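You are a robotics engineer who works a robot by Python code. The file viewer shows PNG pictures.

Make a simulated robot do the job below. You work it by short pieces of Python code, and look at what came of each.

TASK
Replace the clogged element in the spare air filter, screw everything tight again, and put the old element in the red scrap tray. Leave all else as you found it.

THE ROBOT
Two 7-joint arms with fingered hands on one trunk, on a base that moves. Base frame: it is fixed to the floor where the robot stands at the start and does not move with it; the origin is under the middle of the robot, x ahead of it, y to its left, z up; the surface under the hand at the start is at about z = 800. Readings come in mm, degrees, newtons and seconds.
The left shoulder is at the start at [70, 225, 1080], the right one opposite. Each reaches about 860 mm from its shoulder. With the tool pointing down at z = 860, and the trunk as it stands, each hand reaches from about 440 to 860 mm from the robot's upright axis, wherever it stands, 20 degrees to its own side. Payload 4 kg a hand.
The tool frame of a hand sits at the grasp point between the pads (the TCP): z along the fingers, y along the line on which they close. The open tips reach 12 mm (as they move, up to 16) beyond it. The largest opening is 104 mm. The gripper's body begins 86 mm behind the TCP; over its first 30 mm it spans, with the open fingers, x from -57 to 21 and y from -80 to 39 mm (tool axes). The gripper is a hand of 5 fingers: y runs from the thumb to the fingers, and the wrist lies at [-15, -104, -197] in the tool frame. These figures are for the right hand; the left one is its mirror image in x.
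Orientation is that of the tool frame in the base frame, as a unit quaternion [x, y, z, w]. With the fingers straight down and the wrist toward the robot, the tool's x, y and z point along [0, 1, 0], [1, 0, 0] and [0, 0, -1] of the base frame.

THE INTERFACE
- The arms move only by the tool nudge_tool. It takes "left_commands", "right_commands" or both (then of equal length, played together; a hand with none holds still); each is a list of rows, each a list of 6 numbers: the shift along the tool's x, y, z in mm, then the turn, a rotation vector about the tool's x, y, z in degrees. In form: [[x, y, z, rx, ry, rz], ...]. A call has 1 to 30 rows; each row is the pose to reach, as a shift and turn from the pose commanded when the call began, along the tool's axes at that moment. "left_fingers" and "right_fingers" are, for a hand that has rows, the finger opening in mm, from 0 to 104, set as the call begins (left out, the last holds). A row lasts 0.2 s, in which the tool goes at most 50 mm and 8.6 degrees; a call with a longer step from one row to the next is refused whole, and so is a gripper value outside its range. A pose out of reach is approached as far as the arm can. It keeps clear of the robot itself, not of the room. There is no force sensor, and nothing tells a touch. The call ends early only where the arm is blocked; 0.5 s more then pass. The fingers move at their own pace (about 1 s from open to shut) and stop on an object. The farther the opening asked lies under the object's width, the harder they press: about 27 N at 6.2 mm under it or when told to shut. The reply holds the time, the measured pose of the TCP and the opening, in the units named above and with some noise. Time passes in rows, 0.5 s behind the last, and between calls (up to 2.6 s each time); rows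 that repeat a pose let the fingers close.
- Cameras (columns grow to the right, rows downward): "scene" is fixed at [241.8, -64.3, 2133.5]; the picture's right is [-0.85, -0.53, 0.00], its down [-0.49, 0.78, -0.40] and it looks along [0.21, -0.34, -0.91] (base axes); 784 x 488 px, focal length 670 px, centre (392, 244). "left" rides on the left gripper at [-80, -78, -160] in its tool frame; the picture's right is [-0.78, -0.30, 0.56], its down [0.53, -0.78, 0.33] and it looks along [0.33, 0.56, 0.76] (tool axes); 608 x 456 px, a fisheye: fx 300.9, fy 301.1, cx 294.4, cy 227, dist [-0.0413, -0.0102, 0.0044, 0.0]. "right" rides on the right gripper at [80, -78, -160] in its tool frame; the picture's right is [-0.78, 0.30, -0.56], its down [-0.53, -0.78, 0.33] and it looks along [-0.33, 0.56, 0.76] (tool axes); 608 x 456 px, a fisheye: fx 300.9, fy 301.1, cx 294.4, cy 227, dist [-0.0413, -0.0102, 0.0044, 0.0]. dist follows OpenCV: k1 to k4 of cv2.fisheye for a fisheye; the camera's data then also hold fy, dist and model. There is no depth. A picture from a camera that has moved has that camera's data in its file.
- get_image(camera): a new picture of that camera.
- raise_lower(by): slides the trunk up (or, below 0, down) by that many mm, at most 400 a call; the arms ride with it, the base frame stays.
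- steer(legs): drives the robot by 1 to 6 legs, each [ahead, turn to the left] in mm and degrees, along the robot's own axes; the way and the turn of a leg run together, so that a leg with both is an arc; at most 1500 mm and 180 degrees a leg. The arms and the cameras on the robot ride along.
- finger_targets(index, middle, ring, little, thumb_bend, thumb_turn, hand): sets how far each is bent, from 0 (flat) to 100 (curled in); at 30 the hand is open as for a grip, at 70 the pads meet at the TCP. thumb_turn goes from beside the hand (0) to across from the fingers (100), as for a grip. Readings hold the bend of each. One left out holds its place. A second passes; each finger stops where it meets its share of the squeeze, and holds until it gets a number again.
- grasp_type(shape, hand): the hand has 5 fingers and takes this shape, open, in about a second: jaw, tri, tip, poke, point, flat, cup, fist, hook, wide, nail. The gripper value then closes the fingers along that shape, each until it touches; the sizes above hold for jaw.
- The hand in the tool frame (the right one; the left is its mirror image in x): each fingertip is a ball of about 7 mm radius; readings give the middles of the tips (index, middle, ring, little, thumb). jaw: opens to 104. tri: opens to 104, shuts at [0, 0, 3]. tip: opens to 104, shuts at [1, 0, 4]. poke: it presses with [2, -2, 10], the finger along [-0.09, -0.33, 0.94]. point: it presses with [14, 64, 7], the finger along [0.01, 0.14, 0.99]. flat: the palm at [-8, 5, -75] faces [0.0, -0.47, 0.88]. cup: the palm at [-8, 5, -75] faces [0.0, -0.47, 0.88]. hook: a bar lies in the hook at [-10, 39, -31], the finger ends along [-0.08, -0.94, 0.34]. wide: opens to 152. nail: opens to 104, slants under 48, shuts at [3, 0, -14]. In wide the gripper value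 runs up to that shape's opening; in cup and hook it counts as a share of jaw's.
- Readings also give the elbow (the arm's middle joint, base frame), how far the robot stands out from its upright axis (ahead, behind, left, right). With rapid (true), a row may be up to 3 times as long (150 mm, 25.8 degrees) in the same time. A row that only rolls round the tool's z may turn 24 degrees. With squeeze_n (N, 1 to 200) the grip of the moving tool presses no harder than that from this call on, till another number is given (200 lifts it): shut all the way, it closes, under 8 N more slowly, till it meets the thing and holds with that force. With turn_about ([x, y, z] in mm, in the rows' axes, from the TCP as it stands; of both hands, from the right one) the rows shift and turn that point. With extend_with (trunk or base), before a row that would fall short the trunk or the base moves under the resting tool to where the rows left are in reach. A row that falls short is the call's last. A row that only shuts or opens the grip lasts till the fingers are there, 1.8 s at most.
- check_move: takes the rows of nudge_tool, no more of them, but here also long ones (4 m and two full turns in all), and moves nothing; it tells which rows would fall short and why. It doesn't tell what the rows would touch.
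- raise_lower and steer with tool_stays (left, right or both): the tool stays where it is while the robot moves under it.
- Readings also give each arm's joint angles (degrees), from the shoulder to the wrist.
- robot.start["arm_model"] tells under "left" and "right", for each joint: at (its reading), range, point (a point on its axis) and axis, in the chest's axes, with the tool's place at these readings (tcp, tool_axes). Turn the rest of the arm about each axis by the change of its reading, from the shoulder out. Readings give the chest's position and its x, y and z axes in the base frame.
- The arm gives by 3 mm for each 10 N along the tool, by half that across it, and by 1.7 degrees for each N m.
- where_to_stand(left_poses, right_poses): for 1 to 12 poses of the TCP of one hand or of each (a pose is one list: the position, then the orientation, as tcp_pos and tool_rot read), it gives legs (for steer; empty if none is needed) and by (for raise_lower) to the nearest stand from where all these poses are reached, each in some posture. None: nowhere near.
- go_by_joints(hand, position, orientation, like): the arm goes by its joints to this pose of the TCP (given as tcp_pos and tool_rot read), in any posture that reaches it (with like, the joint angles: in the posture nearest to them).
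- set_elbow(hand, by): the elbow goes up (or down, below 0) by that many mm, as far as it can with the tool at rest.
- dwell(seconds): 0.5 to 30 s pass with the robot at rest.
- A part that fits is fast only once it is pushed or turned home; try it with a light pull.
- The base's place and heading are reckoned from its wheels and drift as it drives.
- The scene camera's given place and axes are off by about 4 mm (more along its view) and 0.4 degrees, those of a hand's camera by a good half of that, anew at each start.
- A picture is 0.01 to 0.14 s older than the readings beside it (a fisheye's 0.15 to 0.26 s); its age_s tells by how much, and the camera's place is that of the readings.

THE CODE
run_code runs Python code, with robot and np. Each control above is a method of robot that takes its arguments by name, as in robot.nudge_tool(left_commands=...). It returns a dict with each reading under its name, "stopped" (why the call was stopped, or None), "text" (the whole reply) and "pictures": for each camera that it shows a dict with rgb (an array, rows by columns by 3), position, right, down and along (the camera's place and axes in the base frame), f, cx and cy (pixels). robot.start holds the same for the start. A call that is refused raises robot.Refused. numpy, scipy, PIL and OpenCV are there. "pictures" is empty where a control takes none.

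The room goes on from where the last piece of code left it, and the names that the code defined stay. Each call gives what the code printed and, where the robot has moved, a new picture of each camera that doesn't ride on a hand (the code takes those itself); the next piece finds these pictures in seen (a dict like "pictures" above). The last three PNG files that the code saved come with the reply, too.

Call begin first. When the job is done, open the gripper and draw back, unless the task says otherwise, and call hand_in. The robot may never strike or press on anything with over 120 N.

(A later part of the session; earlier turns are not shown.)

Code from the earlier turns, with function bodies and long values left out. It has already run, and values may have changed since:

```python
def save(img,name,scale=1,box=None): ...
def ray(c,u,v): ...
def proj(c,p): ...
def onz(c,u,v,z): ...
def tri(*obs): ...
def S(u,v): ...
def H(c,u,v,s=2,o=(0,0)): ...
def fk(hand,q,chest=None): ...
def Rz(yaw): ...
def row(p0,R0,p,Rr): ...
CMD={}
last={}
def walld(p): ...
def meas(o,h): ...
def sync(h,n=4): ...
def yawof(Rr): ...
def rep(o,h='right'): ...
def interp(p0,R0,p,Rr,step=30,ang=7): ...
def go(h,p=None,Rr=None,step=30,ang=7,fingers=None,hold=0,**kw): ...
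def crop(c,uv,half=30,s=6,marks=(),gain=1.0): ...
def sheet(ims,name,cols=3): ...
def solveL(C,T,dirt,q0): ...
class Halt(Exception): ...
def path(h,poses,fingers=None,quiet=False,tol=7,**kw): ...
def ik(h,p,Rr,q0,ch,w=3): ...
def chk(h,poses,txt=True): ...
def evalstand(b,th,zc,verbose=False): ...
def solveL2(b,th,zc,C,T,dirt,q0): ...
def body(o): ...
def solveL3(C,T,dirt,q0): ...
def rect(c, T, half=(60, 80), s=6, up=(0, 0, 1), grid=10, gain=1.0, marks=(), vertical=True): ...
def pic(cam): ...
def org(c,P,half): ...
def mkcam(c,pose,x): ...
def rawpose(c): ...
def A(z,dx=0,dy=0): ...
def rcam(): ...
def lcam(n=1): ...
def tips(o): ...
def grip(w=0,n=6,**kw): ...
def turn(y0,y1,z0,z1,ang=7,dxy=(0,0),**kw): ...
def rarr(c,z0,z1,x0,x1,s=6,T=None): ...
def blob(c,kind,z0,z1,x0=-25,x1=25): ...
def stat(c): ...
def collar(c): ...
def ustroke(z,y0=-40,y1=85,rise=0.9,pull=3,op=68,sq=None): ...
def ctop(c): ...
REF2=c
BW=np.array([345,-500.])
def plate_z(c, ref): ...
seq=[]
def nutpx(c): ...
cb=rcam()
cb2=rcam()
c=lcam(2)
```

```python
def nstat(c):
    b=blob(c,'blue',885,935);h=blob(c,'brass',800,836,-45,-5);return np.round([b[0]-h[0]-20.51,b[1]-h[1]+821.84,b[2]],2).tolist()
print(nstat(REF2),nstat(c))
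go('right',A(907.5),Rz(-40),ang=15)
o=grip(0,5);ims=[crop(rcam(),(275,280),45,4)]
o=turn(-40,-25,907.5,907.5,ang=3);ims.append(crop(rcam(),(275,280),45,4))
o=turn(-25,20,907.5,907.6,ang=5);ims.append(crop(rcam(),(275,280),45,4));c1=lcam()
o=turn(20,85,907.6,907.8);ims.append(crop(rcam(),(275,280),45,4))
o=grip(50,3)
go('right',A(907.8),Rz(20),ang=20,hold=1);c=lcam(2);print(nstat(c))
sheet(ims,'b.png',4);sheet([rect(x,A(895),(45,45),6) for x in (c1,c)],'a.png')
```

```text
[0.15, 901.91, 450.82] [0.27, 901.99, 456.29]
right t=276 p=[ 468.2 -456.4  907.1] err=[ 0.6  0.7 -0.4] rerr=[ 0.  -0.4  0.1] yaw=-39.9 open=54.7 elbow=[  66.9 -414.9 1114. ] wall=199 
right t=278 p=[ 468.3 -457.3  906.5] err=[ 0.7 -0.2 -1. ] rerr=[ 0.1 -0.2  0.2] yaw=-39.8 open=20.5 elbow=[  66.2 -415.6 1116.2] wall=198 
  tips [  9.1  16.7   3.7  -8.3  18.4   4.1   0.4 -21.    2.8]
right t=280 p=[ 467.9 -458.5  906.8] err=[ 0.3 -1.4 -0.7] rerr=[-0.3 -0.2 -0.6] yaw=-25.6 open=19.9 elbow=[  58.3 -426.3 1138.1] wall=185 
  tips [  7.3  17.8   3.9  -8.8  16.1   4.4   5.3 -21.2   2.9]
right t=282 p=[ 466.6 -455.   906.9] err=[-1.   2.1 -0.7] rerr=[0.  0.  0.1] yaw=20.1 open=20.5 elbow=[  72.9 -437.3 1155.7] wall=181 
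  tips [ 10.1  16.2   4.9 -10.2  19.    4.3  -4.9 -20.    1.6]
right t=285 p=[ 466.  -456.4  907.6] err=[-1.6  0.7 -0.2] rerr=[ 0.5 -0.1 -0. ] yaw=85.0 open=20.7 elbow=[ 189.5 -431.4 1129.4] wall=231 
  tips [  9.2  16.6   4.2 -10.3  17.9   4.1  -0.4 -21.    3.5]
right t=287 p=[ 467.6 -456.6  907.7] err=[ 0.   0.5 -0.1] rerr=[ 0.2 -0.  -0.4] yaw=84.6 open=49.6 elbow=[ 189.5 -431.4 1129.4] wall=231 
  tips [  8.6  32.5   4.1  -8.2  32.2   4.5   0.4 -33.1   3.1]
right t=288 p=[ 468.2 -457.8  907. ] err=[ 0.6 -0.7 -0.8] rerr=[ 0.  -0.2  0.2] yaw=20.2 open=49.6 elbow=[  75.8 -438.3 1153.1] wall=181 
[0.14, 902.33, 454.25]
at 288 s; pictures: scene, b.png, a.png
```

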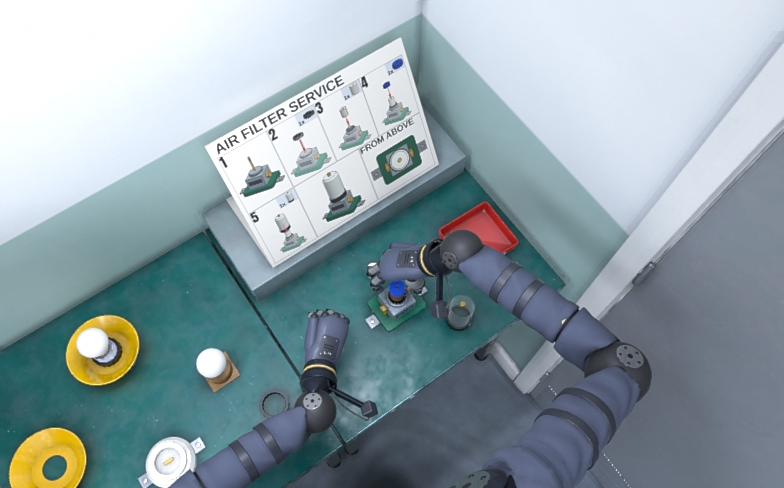

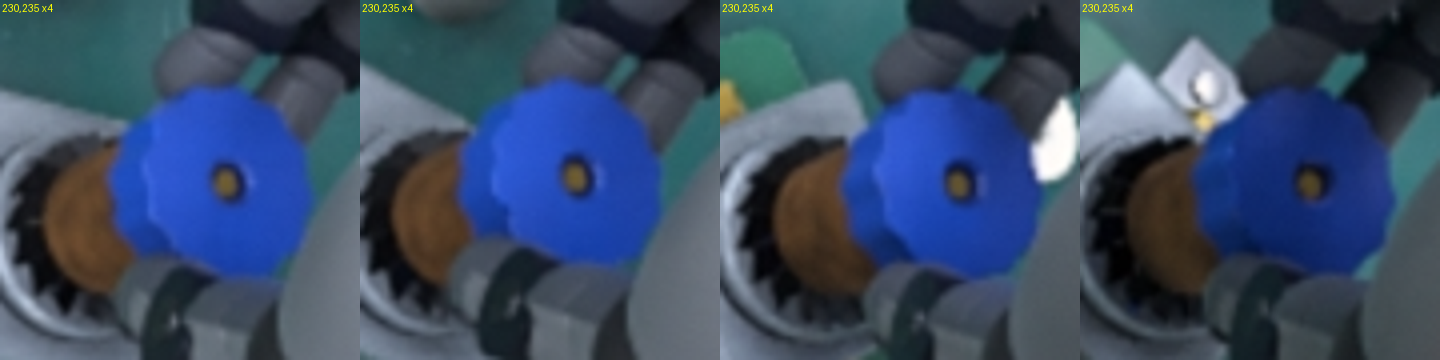

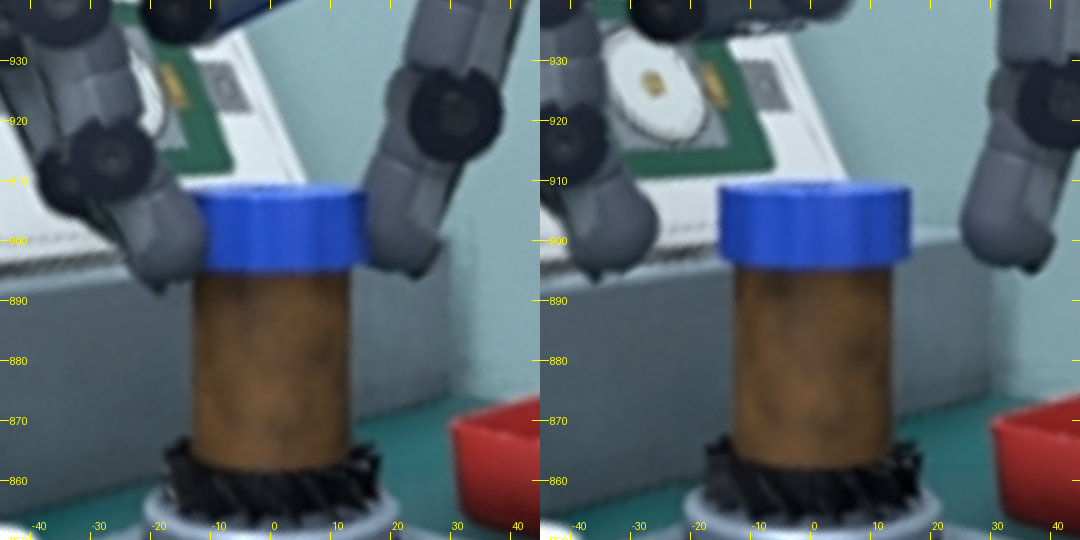

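```python
def btop(c):
    a,X,Z=rarr(c,885,935,2,14);w=np.clip((a[...,2]-(a[...,0]+a[...,1])/2-20)/30,0,1).mean(1);z=Z[:,0]
    i=np.where(w>0.4)[0];return (round(float(z[i[0]]),2),round(float(z[i[-1]]),2)) if len(i) else (np.nan,np.nan)
def nstroke_(z,y0=-40,y1=85,rise=0.35,pull=2.5,op=50):
    if last['right_opening']<40:
        go('right',A(z),quiet=True);go('right',fingers=op,hold=3,quiet=True)
    go('right',A(z),Rz(20),ang=20,quiet=True,hold=1);c0=lcam();print('free:',nstat(c0))
    go('right',A(z),Rz(y0),ang=20,quiet=True)
    o=go('right',fingers=0,hold=4,quiet=True)
    o1=turn(y0,y1,z,z+rise)
    c1=lcam()
    o2=go('right',A(z+rise+pull),hold=1,quiet=True);c2=lcam()
    print('end/pulled:',btop(c1),btop(c2),'dz',round(o2['right_tcp_pos'][2]-o1['right_tcp_pos'][2],1))
    return c0,c1,c2,np.mean(np.array(btop(c2))-btop(c1))
z=908;ns=1
for i in range(4):
    *cs,dz=nstroke_(z);z+=0.35;ns+=1;print('== stroke',ns,dz)
    if not dz<1.2: break
sheet([rect(x,A(895),(38,45),6) for x in cs],'a.png')
```

```text
free: [0.26, 902.32, 459.71]
right t=297 p=[ 467.  -459.7  908.2] err=[-0.6 -2.6 -0.1] rerr=[ 0.2 -0.2 -0. ] yaw=85.0 open=22.1 elbow=[ 193.  -425.7 1116.9] wall=238 
  tips [  9.1  17.6   4.2 -10.5  19.2   2.9  -1.6 -20.    2.8]
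end/pulled: (909.83, 895.83) (909.83, 896.33) dz 0.5
== stroke 2 0.25
free: [0.25, 902.78, 459.08]
right t=310 p=[ 467.2 -457.8  908.3] err=[-0.4 -0.7 -0.4] rerr=[ 0.2 -0.1 -0. ] yaw=85.0 open=20.0 elbow=[ 191.7 -425.  1115.1] wall=238 
  tips [  8.7  16.7   4.   -9.   17.7   2.5   1.8 -21.2   3.3]
end/pulled: (910.0, 896.5) (910.5, 896.83) dz 0.3
== stroke 3 0.41500000000002046
free: [0.14, 902.88, 448.21]
right t=323 p=[ 467.3 -457.6  909.3] err=[-0.3 -0.5  0.2] rerr=[-0.  -0.2  0.1] yaw=85.1 open=22.3 elbow=[ 197.4 -421.8 1110.7] wall=243 
  tips [  9.3  17.8   4.8 -10.2  17.5   3.6  -1.6 -20.    3.3]
end/pulled: (911.0, 896.5) (911.0, 896.67) dz -0.3
== stroke 4 0.08499999999997954
free: [0.14, 903.1, 463.02]
right t=334 p=[ 468.2 -456.8  909.6] err=[0.6 0.3 0.2] rerr=[ 0.2 -0.1  0.3] yaw=85.3 open=21.3 elbow=[ 195.7 -421.8 1109.7] wall=243 
  tips [  9.   18.5   4.6  -9.3  19.3   3.9  -0.5 -20.3   3.5]
end/pulled: (911.0, 896.67) (910.67, 897.0) dz 0.4
== stroke 5 0.0
at 335 s; pictures: scene, a.png
```

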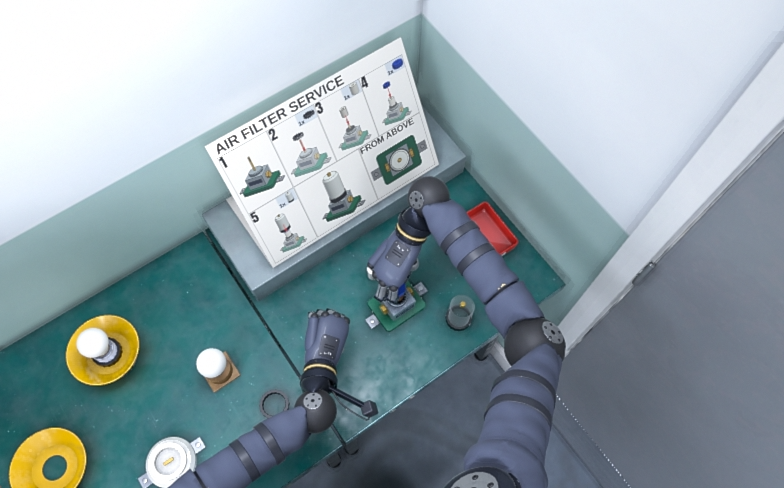

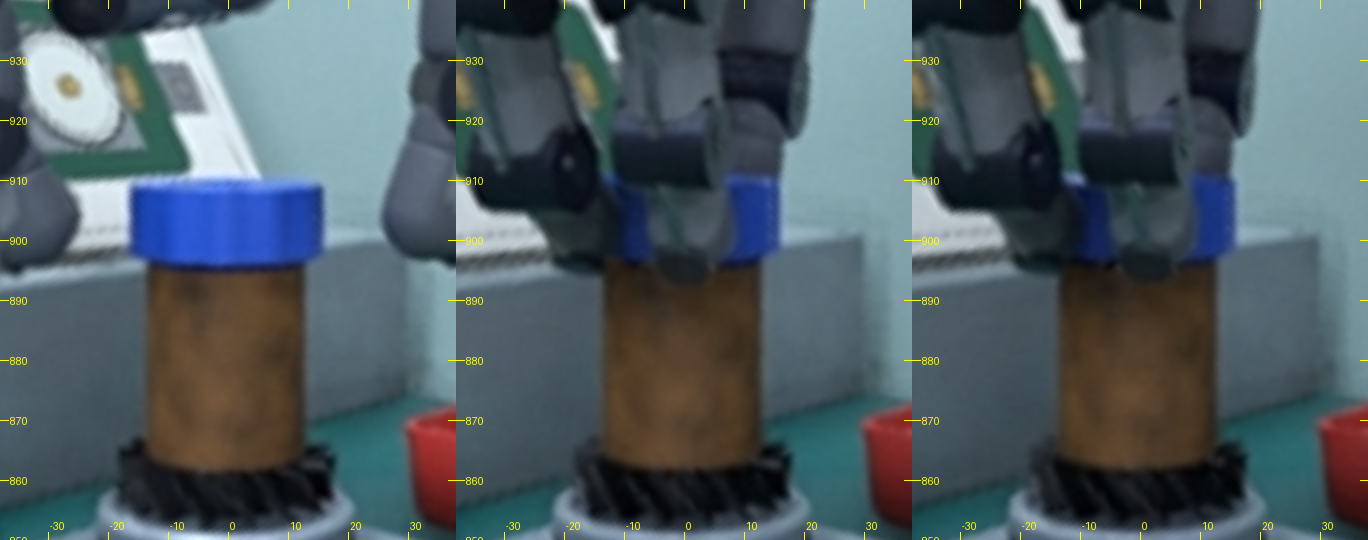

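```python
for i in range(6):
    *cs,dz=nstroke_(z,rise=0.3);z+=0.28;ns+=1;print('== stroke',ns,dz)
    if not dz<1.2: break
sheet([rect(x,A(895),(38,45),6) for x in cs],'a.png')
```

```text
free: [0.12, 903.41, 462.62]
right t=347 p=[ 464.2 -456.7  911.5] err=[-3.4  0.4  1.8] rerr=[-0.1  0.2 -0.3] yaw=84.7 open=20.4 elbow=[ 195.5 -422.9 1108. ] wall=242 
  tips [  9.1  16.4   4.2 -10.4  18.6   3.8   0.2 -21.1   2.2]
end/pulled: (nan, nan) (nan, nan) dz 0.1
== stroke 6 nan
at 347 s; pictures: scene, a.png
```

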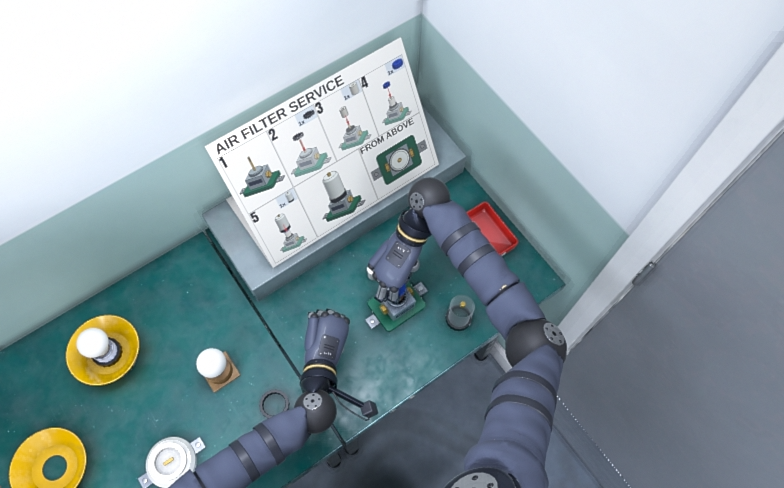

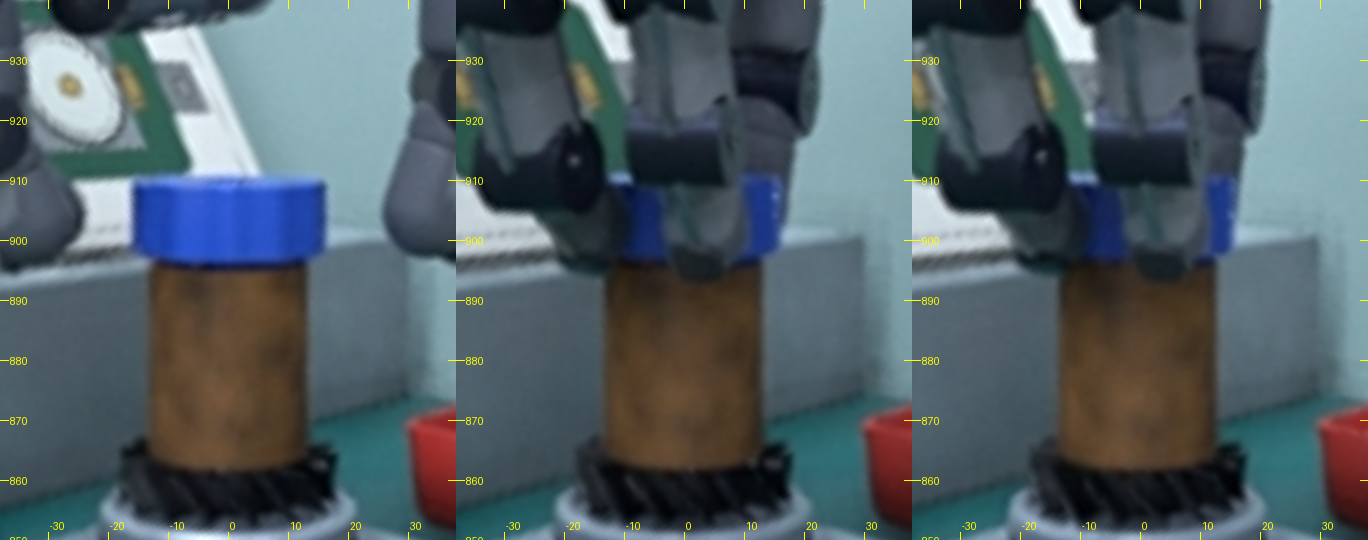

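```python
def btop(c):
    a,X,Z=rarr(c,885,935,-16,16);w=np.clip((a[...,2]-(a[...,0]+a[...,1])/2-20)/30,0,1);z=Z[:,0]
    cols=w.sum(0)>0.85*np.percentile(w.sum(0),95);w=w[:,cols].mean(1)
    i=np.where(w>0.5)[0];return (round(float(z[i[0]]),2),round(float(z[i[-1]]),2)) if len(i) else (np.nan,np.nan)
print([btop(c) for c in cs])
def nstroke_(z,y0=-40,y1=85,rise=0.35,pull=2.5,op=50):
    if last['right_opening']<40:
        go('right',A(z),quiet=True);go('right',fingers=op,hold=3,quiet=True)
    go('right',A(z),Rz(20),ang=20,quiet=True,hold=1);c0=lcam();print('free:',nstat(c0))
    go('right',A(z),Rz(y0),ang=15,quiet=True,hold=2)
    o=go('right',fingers=0,hold=4,quiet=True)
    o1=turn(y0,y1,z,z+rise)
    c1=lcam()
    o2=go('right',A(z+rise+pull),hold=1,quiet=True);c2=lcam()
    print('end/pulled:',btop(c1),btop(c2),'dz',round(o2['right_tcp_pos'][2]-o1['right_tcp_pos'][2],1))
    return c0,c1,c2,np.mean(np.array(btop(c2))-btop(c1))
for i in range(6):
    *cs,dz=nstroke_(z,rise=0.3);z+=0.28;ns+=1;print('== stroke',ns,dz)
    if not dz<1.2: break
sheet([rect(x,A(895),(38,45),6) for x in cs],'a.png')
```

```text
[(911.33, 895.83), (911.0, 897.0), (910.67, 897.0)]
free: [0.14, 903.65, 450.41]
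right t=358 p=[ 467.1 -457.2  910.4] err=[-0.5 -0.1  0.4] rerr=[ 0.2 -0.  -0. ] yaw=85.0 open=19.4 elbow=[ 191.3 -426.2 1110.9] wall=237 
  tips [  8.8  17.5   4.   -9.7  18.4   4.1  -0.4 -21.3   3.6]
end/pulled: (911.67, 896.83) (911.67, 896.83) dz 0.3
== stroke 7 0.0
free: [0.29, 904.13, 457.01]
right t=371 p=[ 467.9 -458.1  909.8] err=[ 0.3 -1.  -0.5] rerr=[0.  0.1 0.1] yaw=85.1 open=20.7 elbow=[ 195.7 -423.3 1113.2] wall=241 
  tips [  8.3  17.9   4.3  -9.9  18.5   4.7  -1.3 -19.9   1.6]
end/pulled: (912.33, 897.17) (912.5, 897.5) dz 0.3
== stroke 8 0.25
free: [0.43, 904.33, 456.12]
right t=383 p=[ 468.6 -458.4  911. ] err=[ 1.  -1.3  0.5] rerr=[ 0.1 -0.1  0.1] yaw=85.1 open=23.1 elbow=[ 194.4 -427.9 1118.6] wall=237 
  tips [  8.5  19.    3.6  -9.   17.8   4.    0.  -20.5   1.8]
end/pulled: (912.5, 896.83) (913.17, 898.5) dz 1.5
== stroke 9 1.169999999999959
free: [0.18, 904.64, 466.95]
right t=395 p=[ 469.1 -456.8  911.4] err=[1.5 0.3 0.6] rerr=[0.2 0.2 0.4] yaw=85.4 open=23.3 elbow=[ 195.1 -428.4 1119.3] wall=236 
  tips [  8.2  19.4   4.2  -9.1  16.9   4.2   0.3 -21.1   3.1]
end/pulled: (912.83, 897.17) (913.17, 898.33) dz 0.7
== stroke 10 0.75
free: [0.49, 904.71, 456.32]
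right t=407 p=[ 467.7 -457.8  909.4] err=[ 0.1 -0.7 -1.7] rerr=[0.  0.2 0.1] yaw=85.1 open=20.9 elbow=[ 195.1 -428.8 1123. ] wall=236 
  tips [  9.6  17.2   3.3 -10.   16.2   3.4   0.7 -20.8   2.9]
end/pulled: (912.5, 897.0) (912.67, 897.17) dz 0.4
== stroke 11 0.16999999999995907
free: [0.63, 904.79, 455.77]
right t=419 p=[ 467.8 -457.9  912.2] err=[ 0.2 -0.8  0.8] rerr=[-0.1  0.   0.2] yaw=85.2 open=23.3 elbow=[ 190.8 -434.4 1127.9] wall=229 
  tips [  9.6  17.3   3.5  -9.4  17.7   3.2   1.  -21.4   3.5]
end/pulled: (913.17, 897.33) (913.0, 897.67) dz 1.2
== stroke 12 0.08499999999997954
at 419 s; pictures: scene, a.png
```

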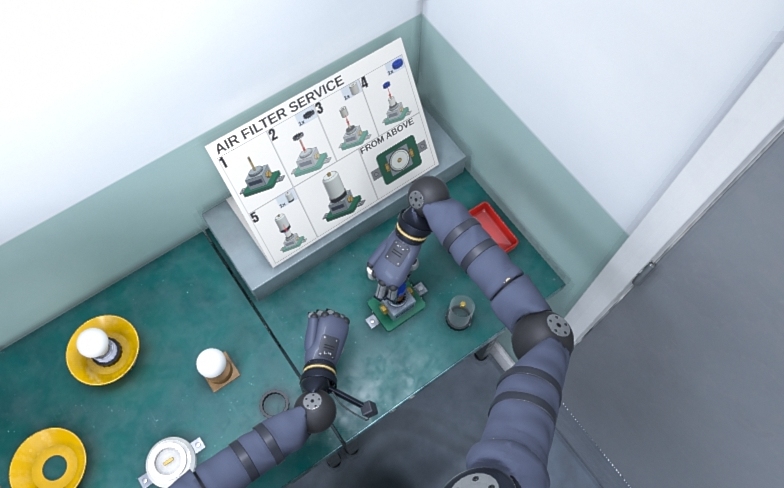

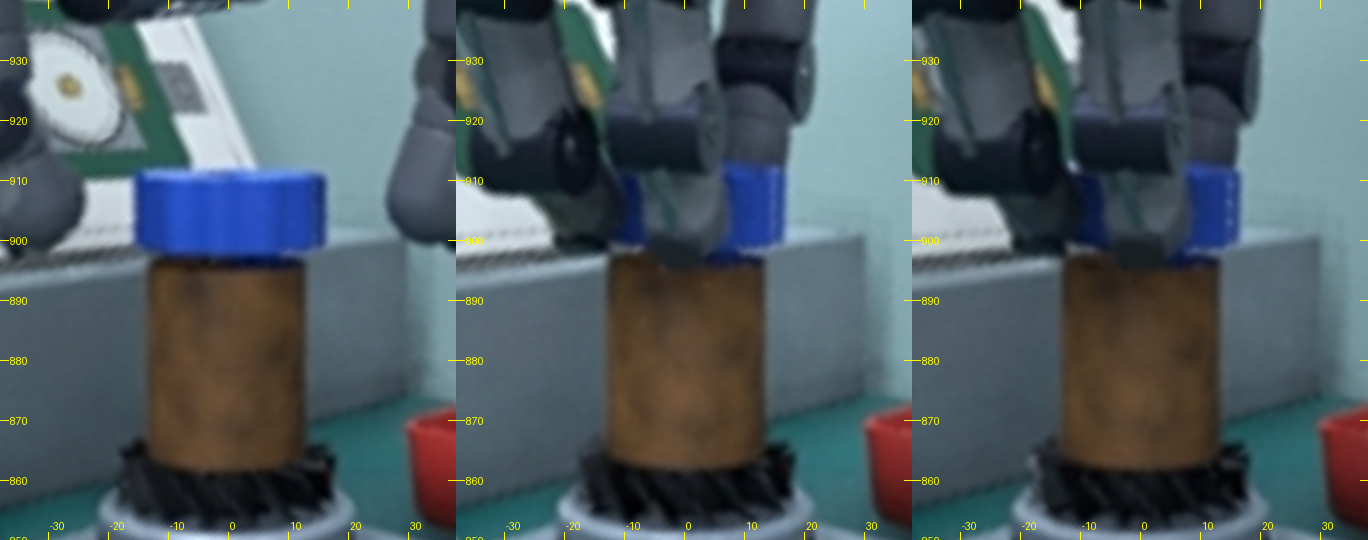

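```python
print(CMD['right'][0])
ims=[]
for dzz in (1.5,1.5):
    o=go('right',CMD['right'][0]+[0,0,dzz],hold=1);c=lcam();print(btop(c),tips(o).ravel());ims.append(rect(c,A(895),(38,45),6))
sheet(ims,'a.png')
```

```text
[ 467.6 -457.1  913.9]
right t=420 p=[ 467.4 -457.6  916.2] err=[-0.2 -0.5  0.8] rerr=[-0.  -0.1 -0. ] yaw=85.0 open=23.3 elbow=[ 190.5 -433.4 1127.6] wall=230 
(916.33, 901.5) [  9.6  17.3   3.5  -9.4  17.7   3.2   1.  -21.4   3.5]
right t=420 p=[ 467.8 -456.3  917. ] err=[0.2 0.8 0.1] rerr=[-0.  -0.1 -0. ] yaw=85.0 open=23.0 elbow=[ 188.6 -433.8 1129.1] wall=229 
(916.67, 902.0) [  9.6  17.3   3.5  -9.4  17.7   3.2  -0.7 -20.7   2.5]
at 420 s; pictures: scene, a.png
```

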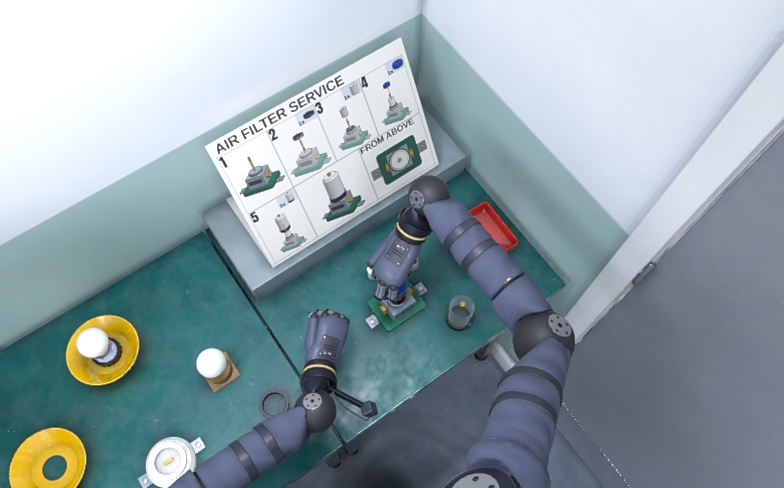

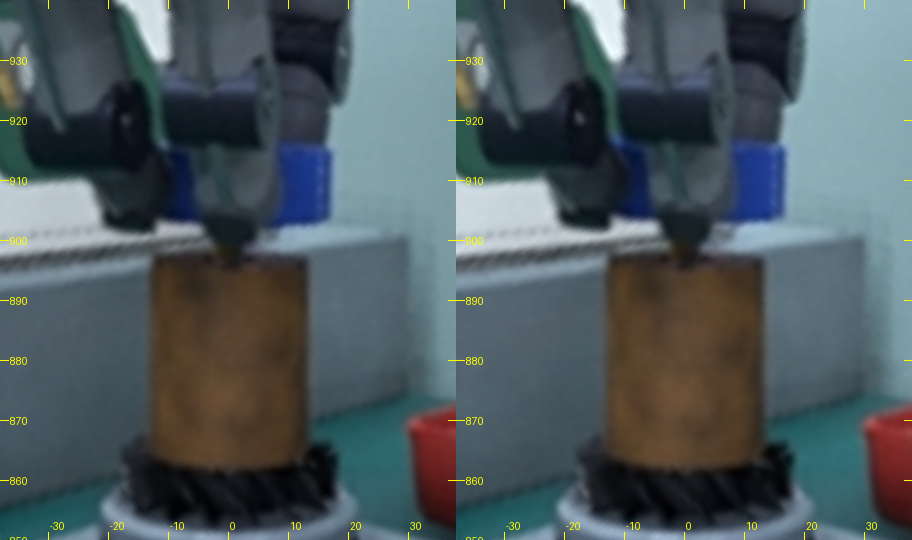

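```python
o=go('right',A(932),step=2.5,hold=1)
o=go('right',A(932),Rz(20),hold=2)
c=lcam(2);cr=rcam();NUTREF=(c,cr)
sheet([rect(c,A(900),(45,45),7),crop(cr,(275,280),60,5)],'a.png')
NP=np.array([498,-568.])
o=go('right',A(950));o=go('right',[*NP,950],step=20);o=go('right',[*NP,850],step=15,hold=1)
cr=rcam();save(cr['rgb'],'r.png',2);CT=cr
```

```text
right t=422 p=[ 466.4 -456.   932.6] err=[-1.2  1.1  0.6] rerr=[-0.  -0.1 -0. ] yaw=85.0 open=23.0 elbow=[ 188.7 -434.4 1133.8] wall=228 
right t=425 p=[ 466.6 -457.   931.4] err=[-1.   0.1 -0.6] rerr=[ 0.2 -0.1  0.1] yaw=20.1 open=23.1 elbow=[  71.3 -435.5 1158.6] wall=182 
right t=426 p=[ 466.3 -456.9  949.2] err=[-1.3  0.2 -0.8] rerr=[ 0.2 -0.1  0.1] yaw=20.1 open=23.0 elbow=[  69.4 -440.6 1166.7] wall=176 
right t=427 p=[ 496.6 -565.6  949.8] err=[-1.4  2.4 -0.2] rerr=[ 0.3 -0.   0.2] yaw=20.2 open=22.3 elbow=[ 144.  -443.7 1143.7] wall=202 
right t=429 p=[ 496.3 -565.6  849.5] err=[-1.7  2.4 -0.5] rerr=[ 0.3 -0.1  0.2] yaw=20.2 open=22.5 elbow=[ 166.7 -425.7 1106.3] wall=228
at 429 s; pictures: scene, a.png, r.png
```

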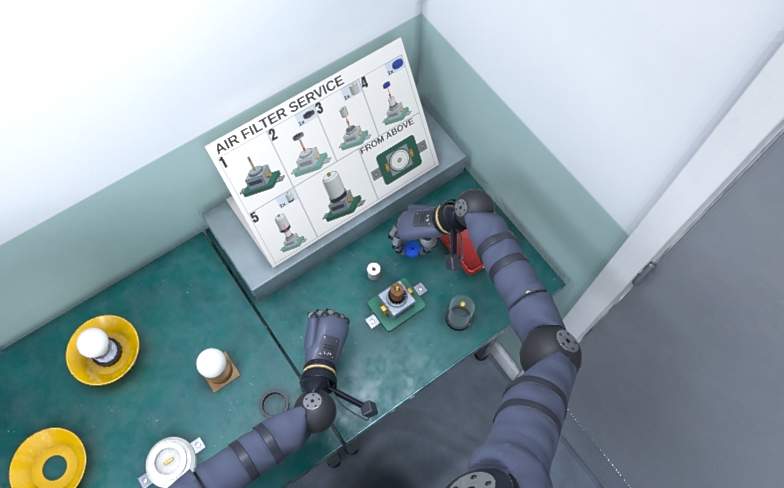

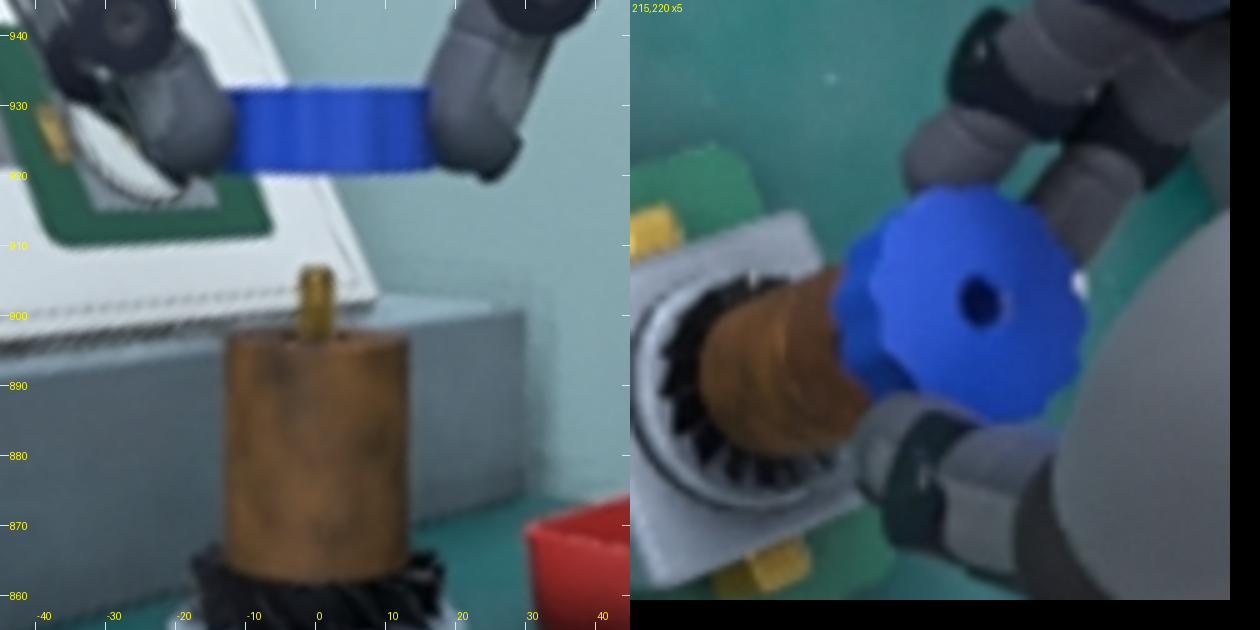

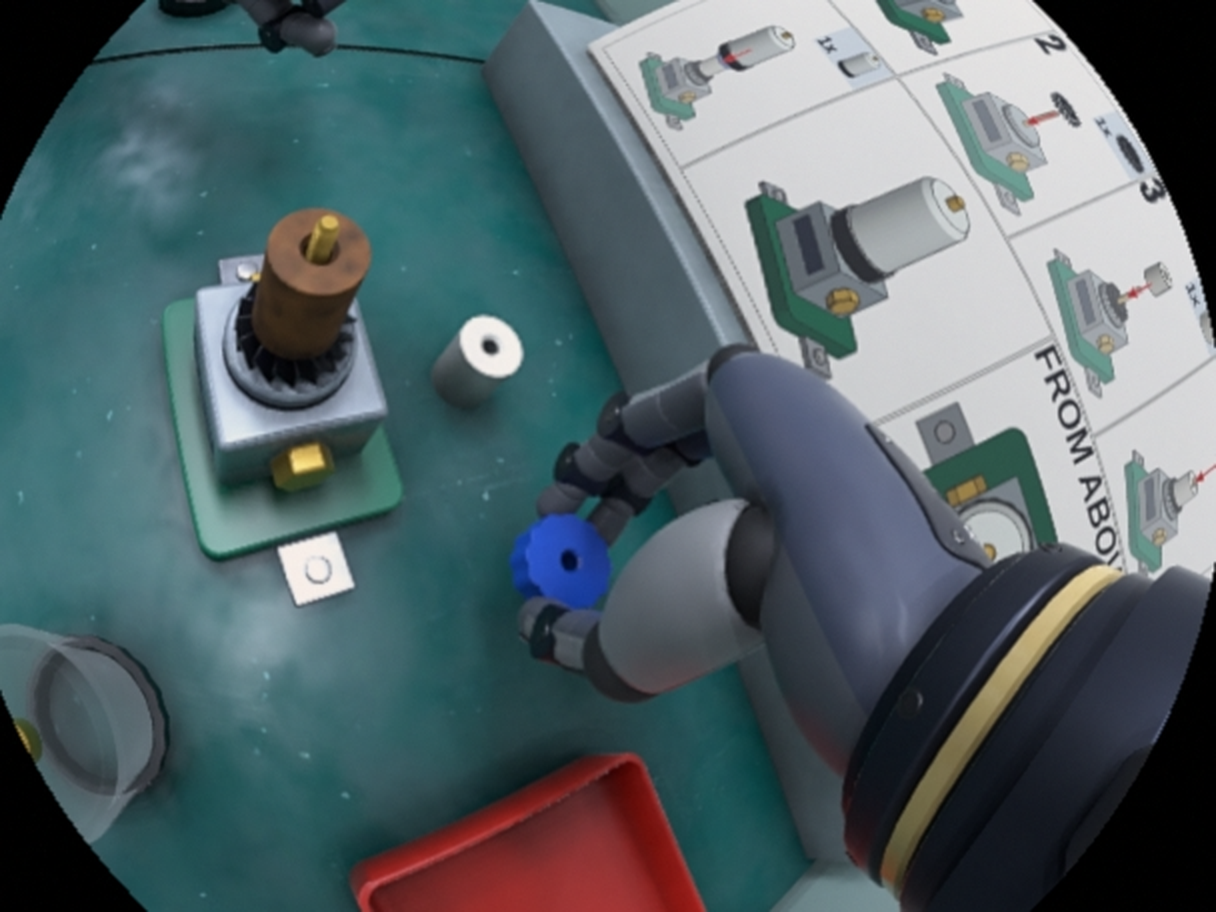

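```python
for zz in (818,813,811,809,807):
    o=go('right',[*NP,zz],step=8,hold=1);print('   ',tips(o).ravel())
    if zz<812 and o['right_tcp_pos'][2]-zz>1.6: break
cr=rcam();save(cr['rgb'],'r.png',4,(170,170,400,400))
```

```text
right t=430 p=[ 497.  -568.1  820. ] err=[-1.  -0.1  2. ] rerr=[ 0.3 -0.2  0.2] yaw=20.2 open=22.5 elbow=[ 184.8 -417.5 1100.2] wall=242 
    [  9.7  16.9   4.5  -8.2  16.9   3.2  -0.7 -20.7   2.5]
right t=431 p=[ 497.3 -568.3  814.8] err=[-0.7 -0.3  1.8] rerr=[ 0.2 -0.1  0.2] yaw=20.2 open=22.9 elbow=[ 187.9 -412.1 1092. ] wall=249 
    [  8.9  16.7   4.2  -8.5  17.1   3.1   0.9 -22.    3.1]
right t=432 p=[ 498.4 -568.1  812.5] err=[ 0.4 -0.1  1.5] rerr=[ 0.2 -0.1  0.2] yaw=20.2 open=22.9 elbow=[ 187.9 -413.2 1095.9] wall=248 
    [  8.9  16.7   4.2  -8.5  17.1   3.1   0.9 -22.    3.1]
right t=433 p=[ 498.2 -568.1  811. ] err=[ 0.2 -0.1  2. ] rerr=[ 0.3 -0.2  0.2] yaw=20.2 open=21.9 elbow=[ 187.4 -413.1 1094.5] wall=247 
    [  9.8  17.2   3.9  -7.7  16.8   2.6  -0.2 -21.3   1.5]
at 433 s; pictures: scene, r.png
```

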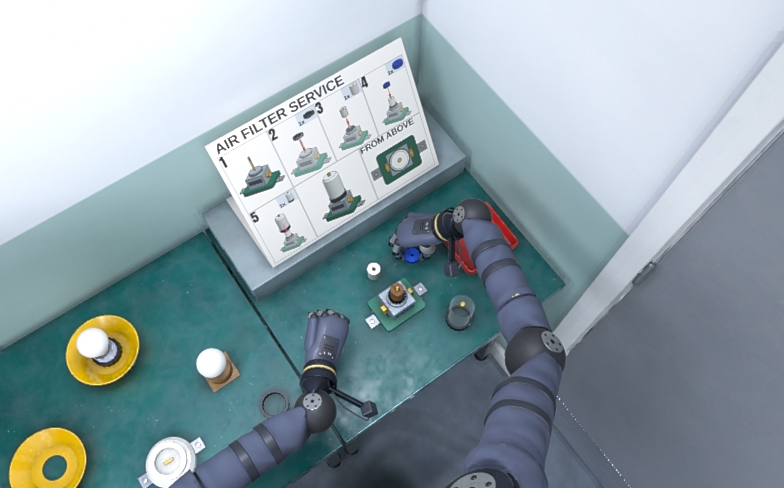

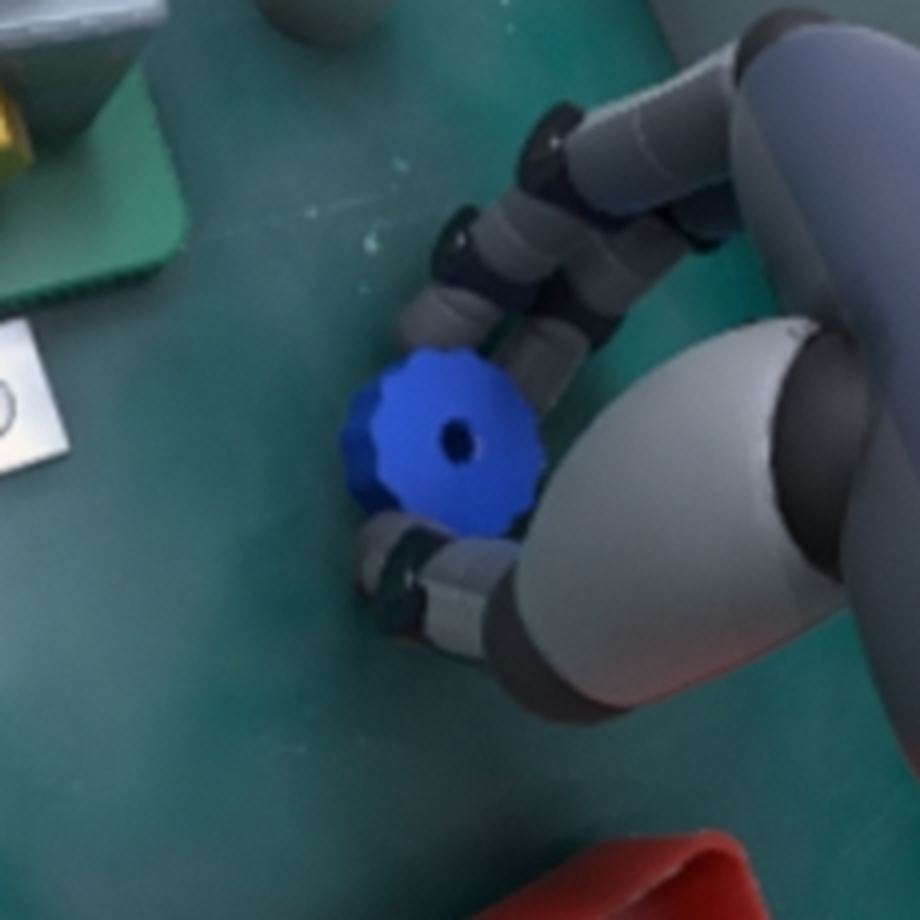

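```python
for zz in (807.5,806):
    o=go('right',[*NP,zz],step=8,hold=1);print('   ',tips(o).ravel())
```

```text
right t=433 p=[ 498.6 -568.2  810.8] err=[ 0.6 -0.2  3.3] rerr=[ 0.  -0.2  0.2] yaw=20.2 open=20.7 elbow=[ 188.4 -416.  1095.8] wall=245 
    [  9.8  17.2   3.9  -9.4  19.2   4.2  -0.2 -21.3   1.5]
right t=434 p=[ 498.7 -568.   810.7] err=[0.7 0.  4.7] rerr=[-0.  -0.3  0.1] yaw=20.1 open=20.7 elbow=[ 188.4 -416.  1095.8] wall=245 
    [  9.8  15.4   3.3  -9.1  16.9   3.1  -0.2 -21.3   1.5]
at 434 s; pictures: scene
```

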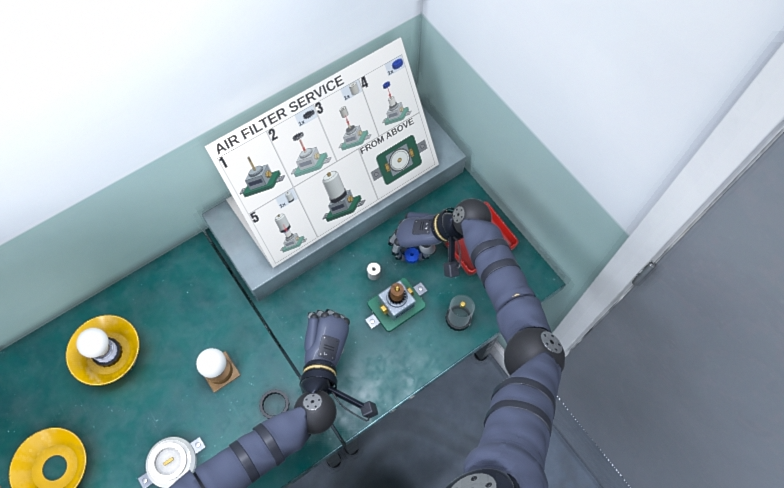

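```python
go('right',[*NP,809.5],quiet=True)
o=grip(46,4)
cn=rcam()
o=go('right',[*NP,880],step=12,hold=1);cn2=rcam()
o=go('right',[*NP,955]);o=go('right',A(955),step=20)
o=go('right',A(891),step=10,hold=2)
c=lcam(2)
sheet([crop(cn,(275,280),60,4),crop(cn2,(235,295),60,4)],'b.png')
sheet([rect(c,A(890),(45,45),7),crop(rcam(),(275,280),60,5)],'a.png')
```

```text
right t=437 p=[ 498.7 -568.6  812.2] err=[ 0.7 -0.6  2.7] rerr=[ 0.  -0.2  0.2] yaw=20.2 open=50.9 elbow=[ 188.1 -415.1 1095.1] wall=246 
  tips [  8.3  30.1   3.6  -9.2  30.5   4.4  -0.8 -38.    3. ]
right t=438 p=[ 497.  -566.6  880.1] err=[-1.   1.4  0.1] rerr=[0.  0.  0.1] yaw=20.1 open=46.0 elbow=[ 160.4 -430.9 1120. ] wall=221 
right t=440 p=[ 498.2 -567.7  955. ] err=[0.2 0.3 0. ] rerr=[-0.   0.2  0.1] yaw=20.1 open=46.0 elbow=[ 147.1 -446.8 1145.3] wall=201 
right t=441 p=[ 467.9 -458.9  953.9] err=[ 0.3 -1.8 -1.1] rerr=[-0.   0.2  0.1] yaw=20.1 open=46.0 elbow=[  71.9 -440.8 1167.1] wall=177 
right t=443 p=[ 466.8 -458.4  891.6] err=[-0.8 -1.3  0.6] rerr=[0.  0.  0.1] yaw=20.1 open=46.0 elbow=[  80.3 -433.3 1141. ] wall=187
at 443 s; pictures: scene, b.png, a.png
```

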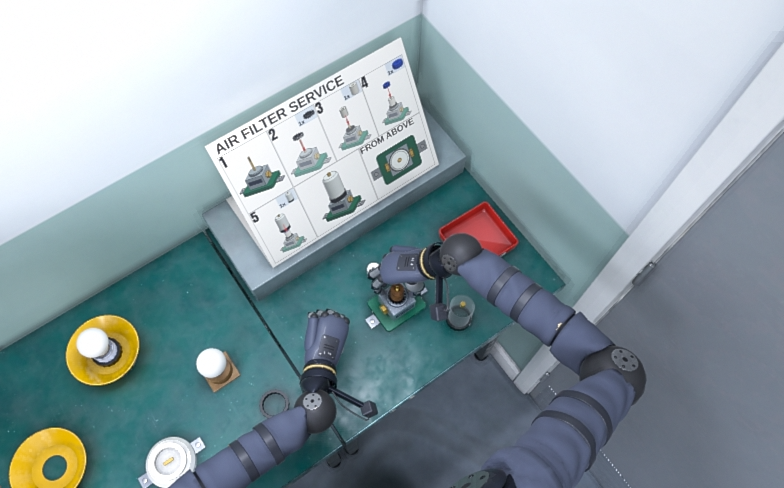

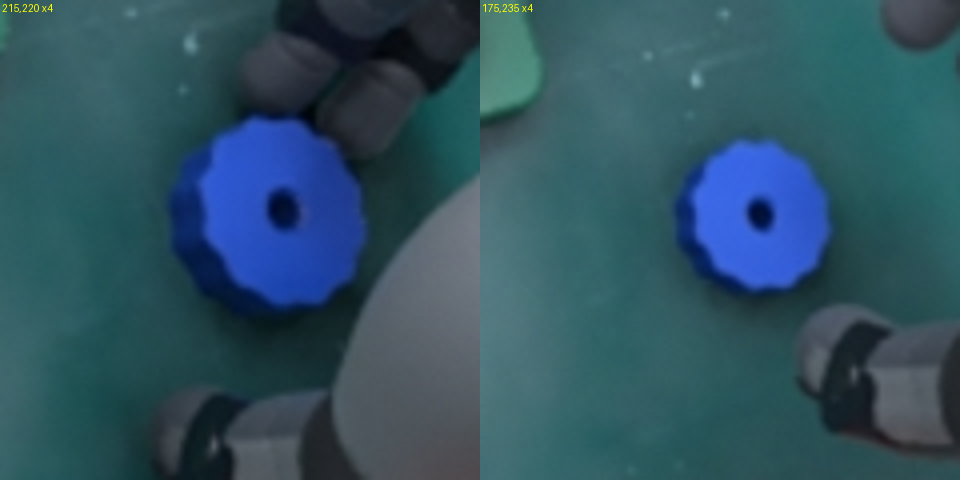

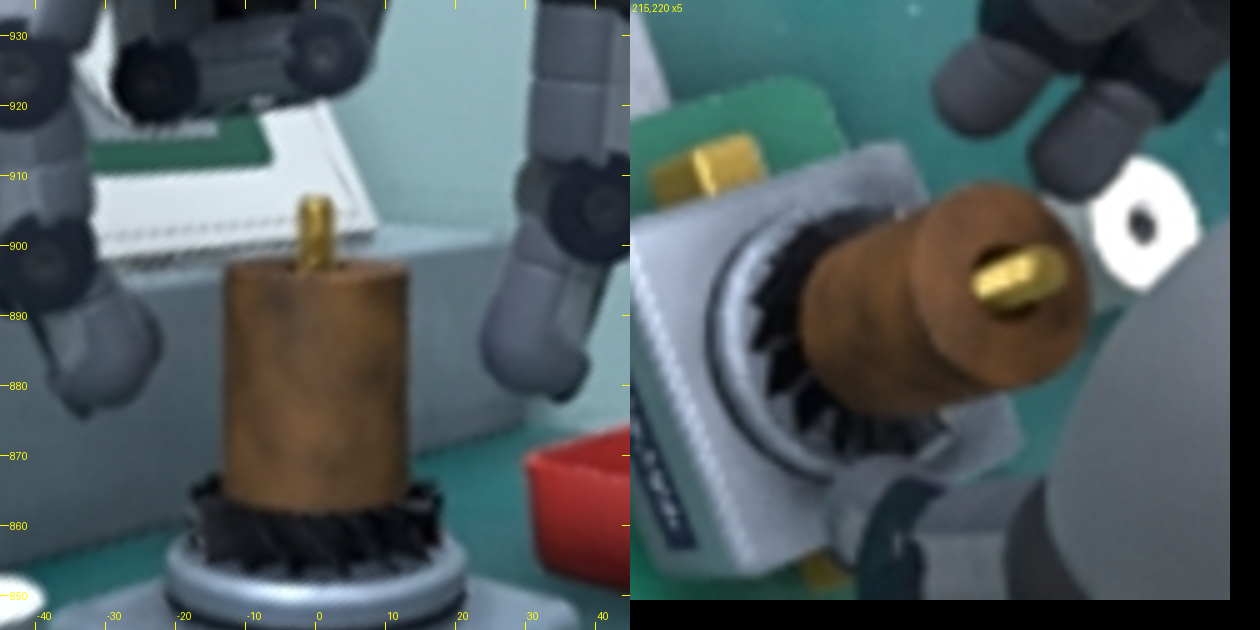

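```python
o=grip(0,6,squeeze_n=12)
c0=lcam(2);r0=rcam();ELREF=(c0,r0)
o=go('right',A(901),step=2.5,hold=1);c1=lcam()
sheet([rect(c0,A(890),(35,45),6),rect(c1,A(890),(35,45),6),crop(r0,(275,280),54,5)],'a.png')
```

```text
right t=446 p=[ 466.8 -458.6  891.8] err=[-0.8 -1.5  0.8] rerr=[0.  0.  0.1] yaw=20.1 open=18.6 elbow=[  80.3 -433.3 1141. ] wall=187 
  tips [  9.1  16.3   3.3  -8.4  15.9   2.8  -0.1 -17.8   3.3]
right t=447 p=[ 467.9 -457.4  900.5] err=[ 0.3 -0.3 -0.5] rerr=[-0.   0.2  0.1] yaw=20.1 open=18.3 elbow=[  78.3 -432.7 1146. ] wall=187
at 447 s; pictures: scene, a.png
```

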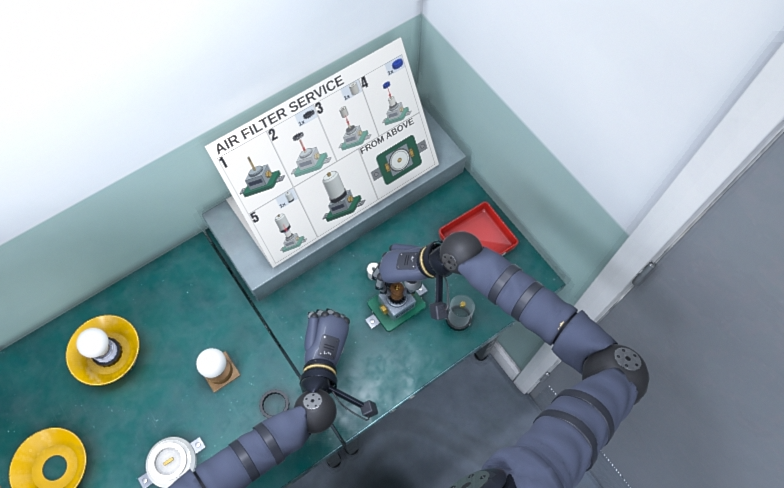

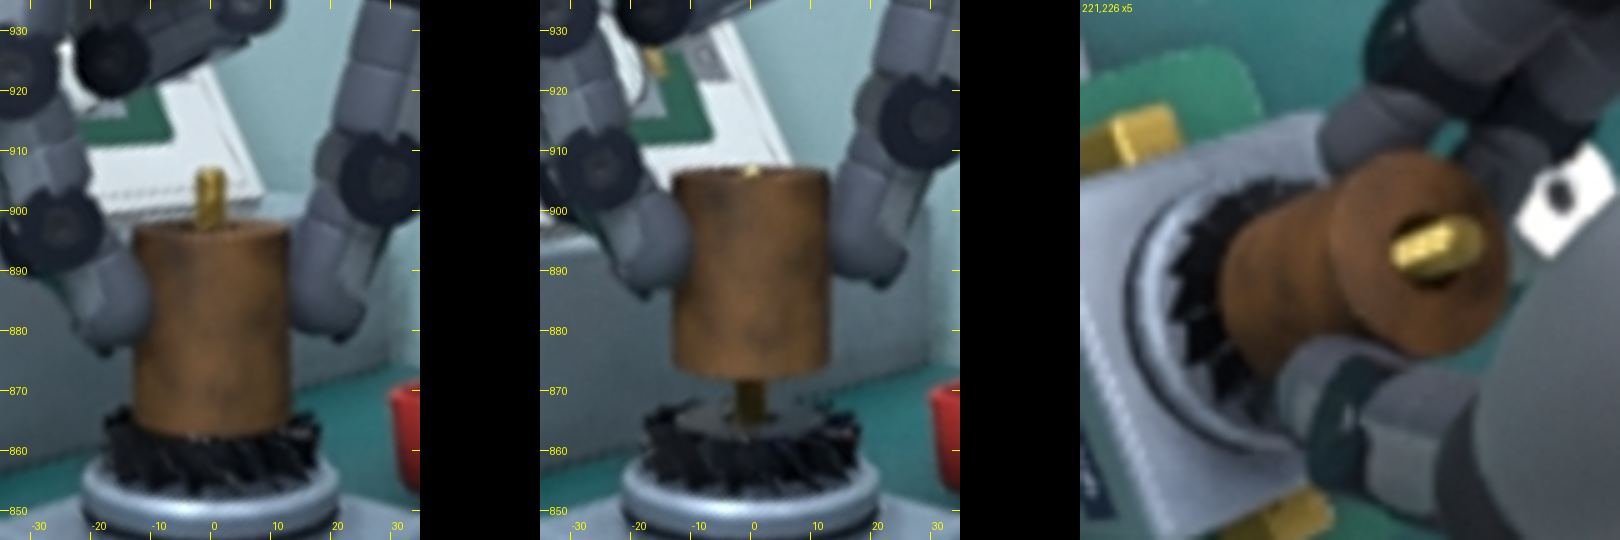

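```python
o=go('right',A(938),step=4,hold=2);c0=lcam(2);r0=rcam();ELREF2=(c0,r0)
sheet([rect(c0,A(900),(35,50),6),crop(r0,(265,285),60,5)],'a.png')
o=go('right',A(975));o=go('right',[440,-600,975],Rz(0),step=20,hold=2)
ct=rcam();save(ct['rgb'],'r.png',2)
print([onz(*H(CT,u,v),825) for u,v in [(360,880),(633,758)]])
```

```text
right t=450 p=[ 468.  -457.2  938.1] err=[ 0.4 -0.1  0.1] rerr=[0.  0.  0.1] yaw=20.1 open=18.3 elbow=[  70.8 -440.4 1162.4] wall=177 
right t=451 p=[ 467.3 -456.4  976.9] err=[-0.3  0.7  1.9] rerr=[0.  0.  0.1] yaw=20.1 open=18.3 elbow=[  72.3 -446.5 1178.9] wall=172 
right t=453 p=[ 441.2 -600.3  974.5] err=[ 1.2 -0.3 -0.5] rerr=[-0.2 -0.2  0.2] yaw=0.2 open=18.8 elbow=[  74.3 -446.2 1178. ] wall=173 
[array([ 374.2, -593.5,  825. ]), array([ 473.4, -645.4,  825. ])]
at 453 s; pictures: scene, a.png, r.png
```

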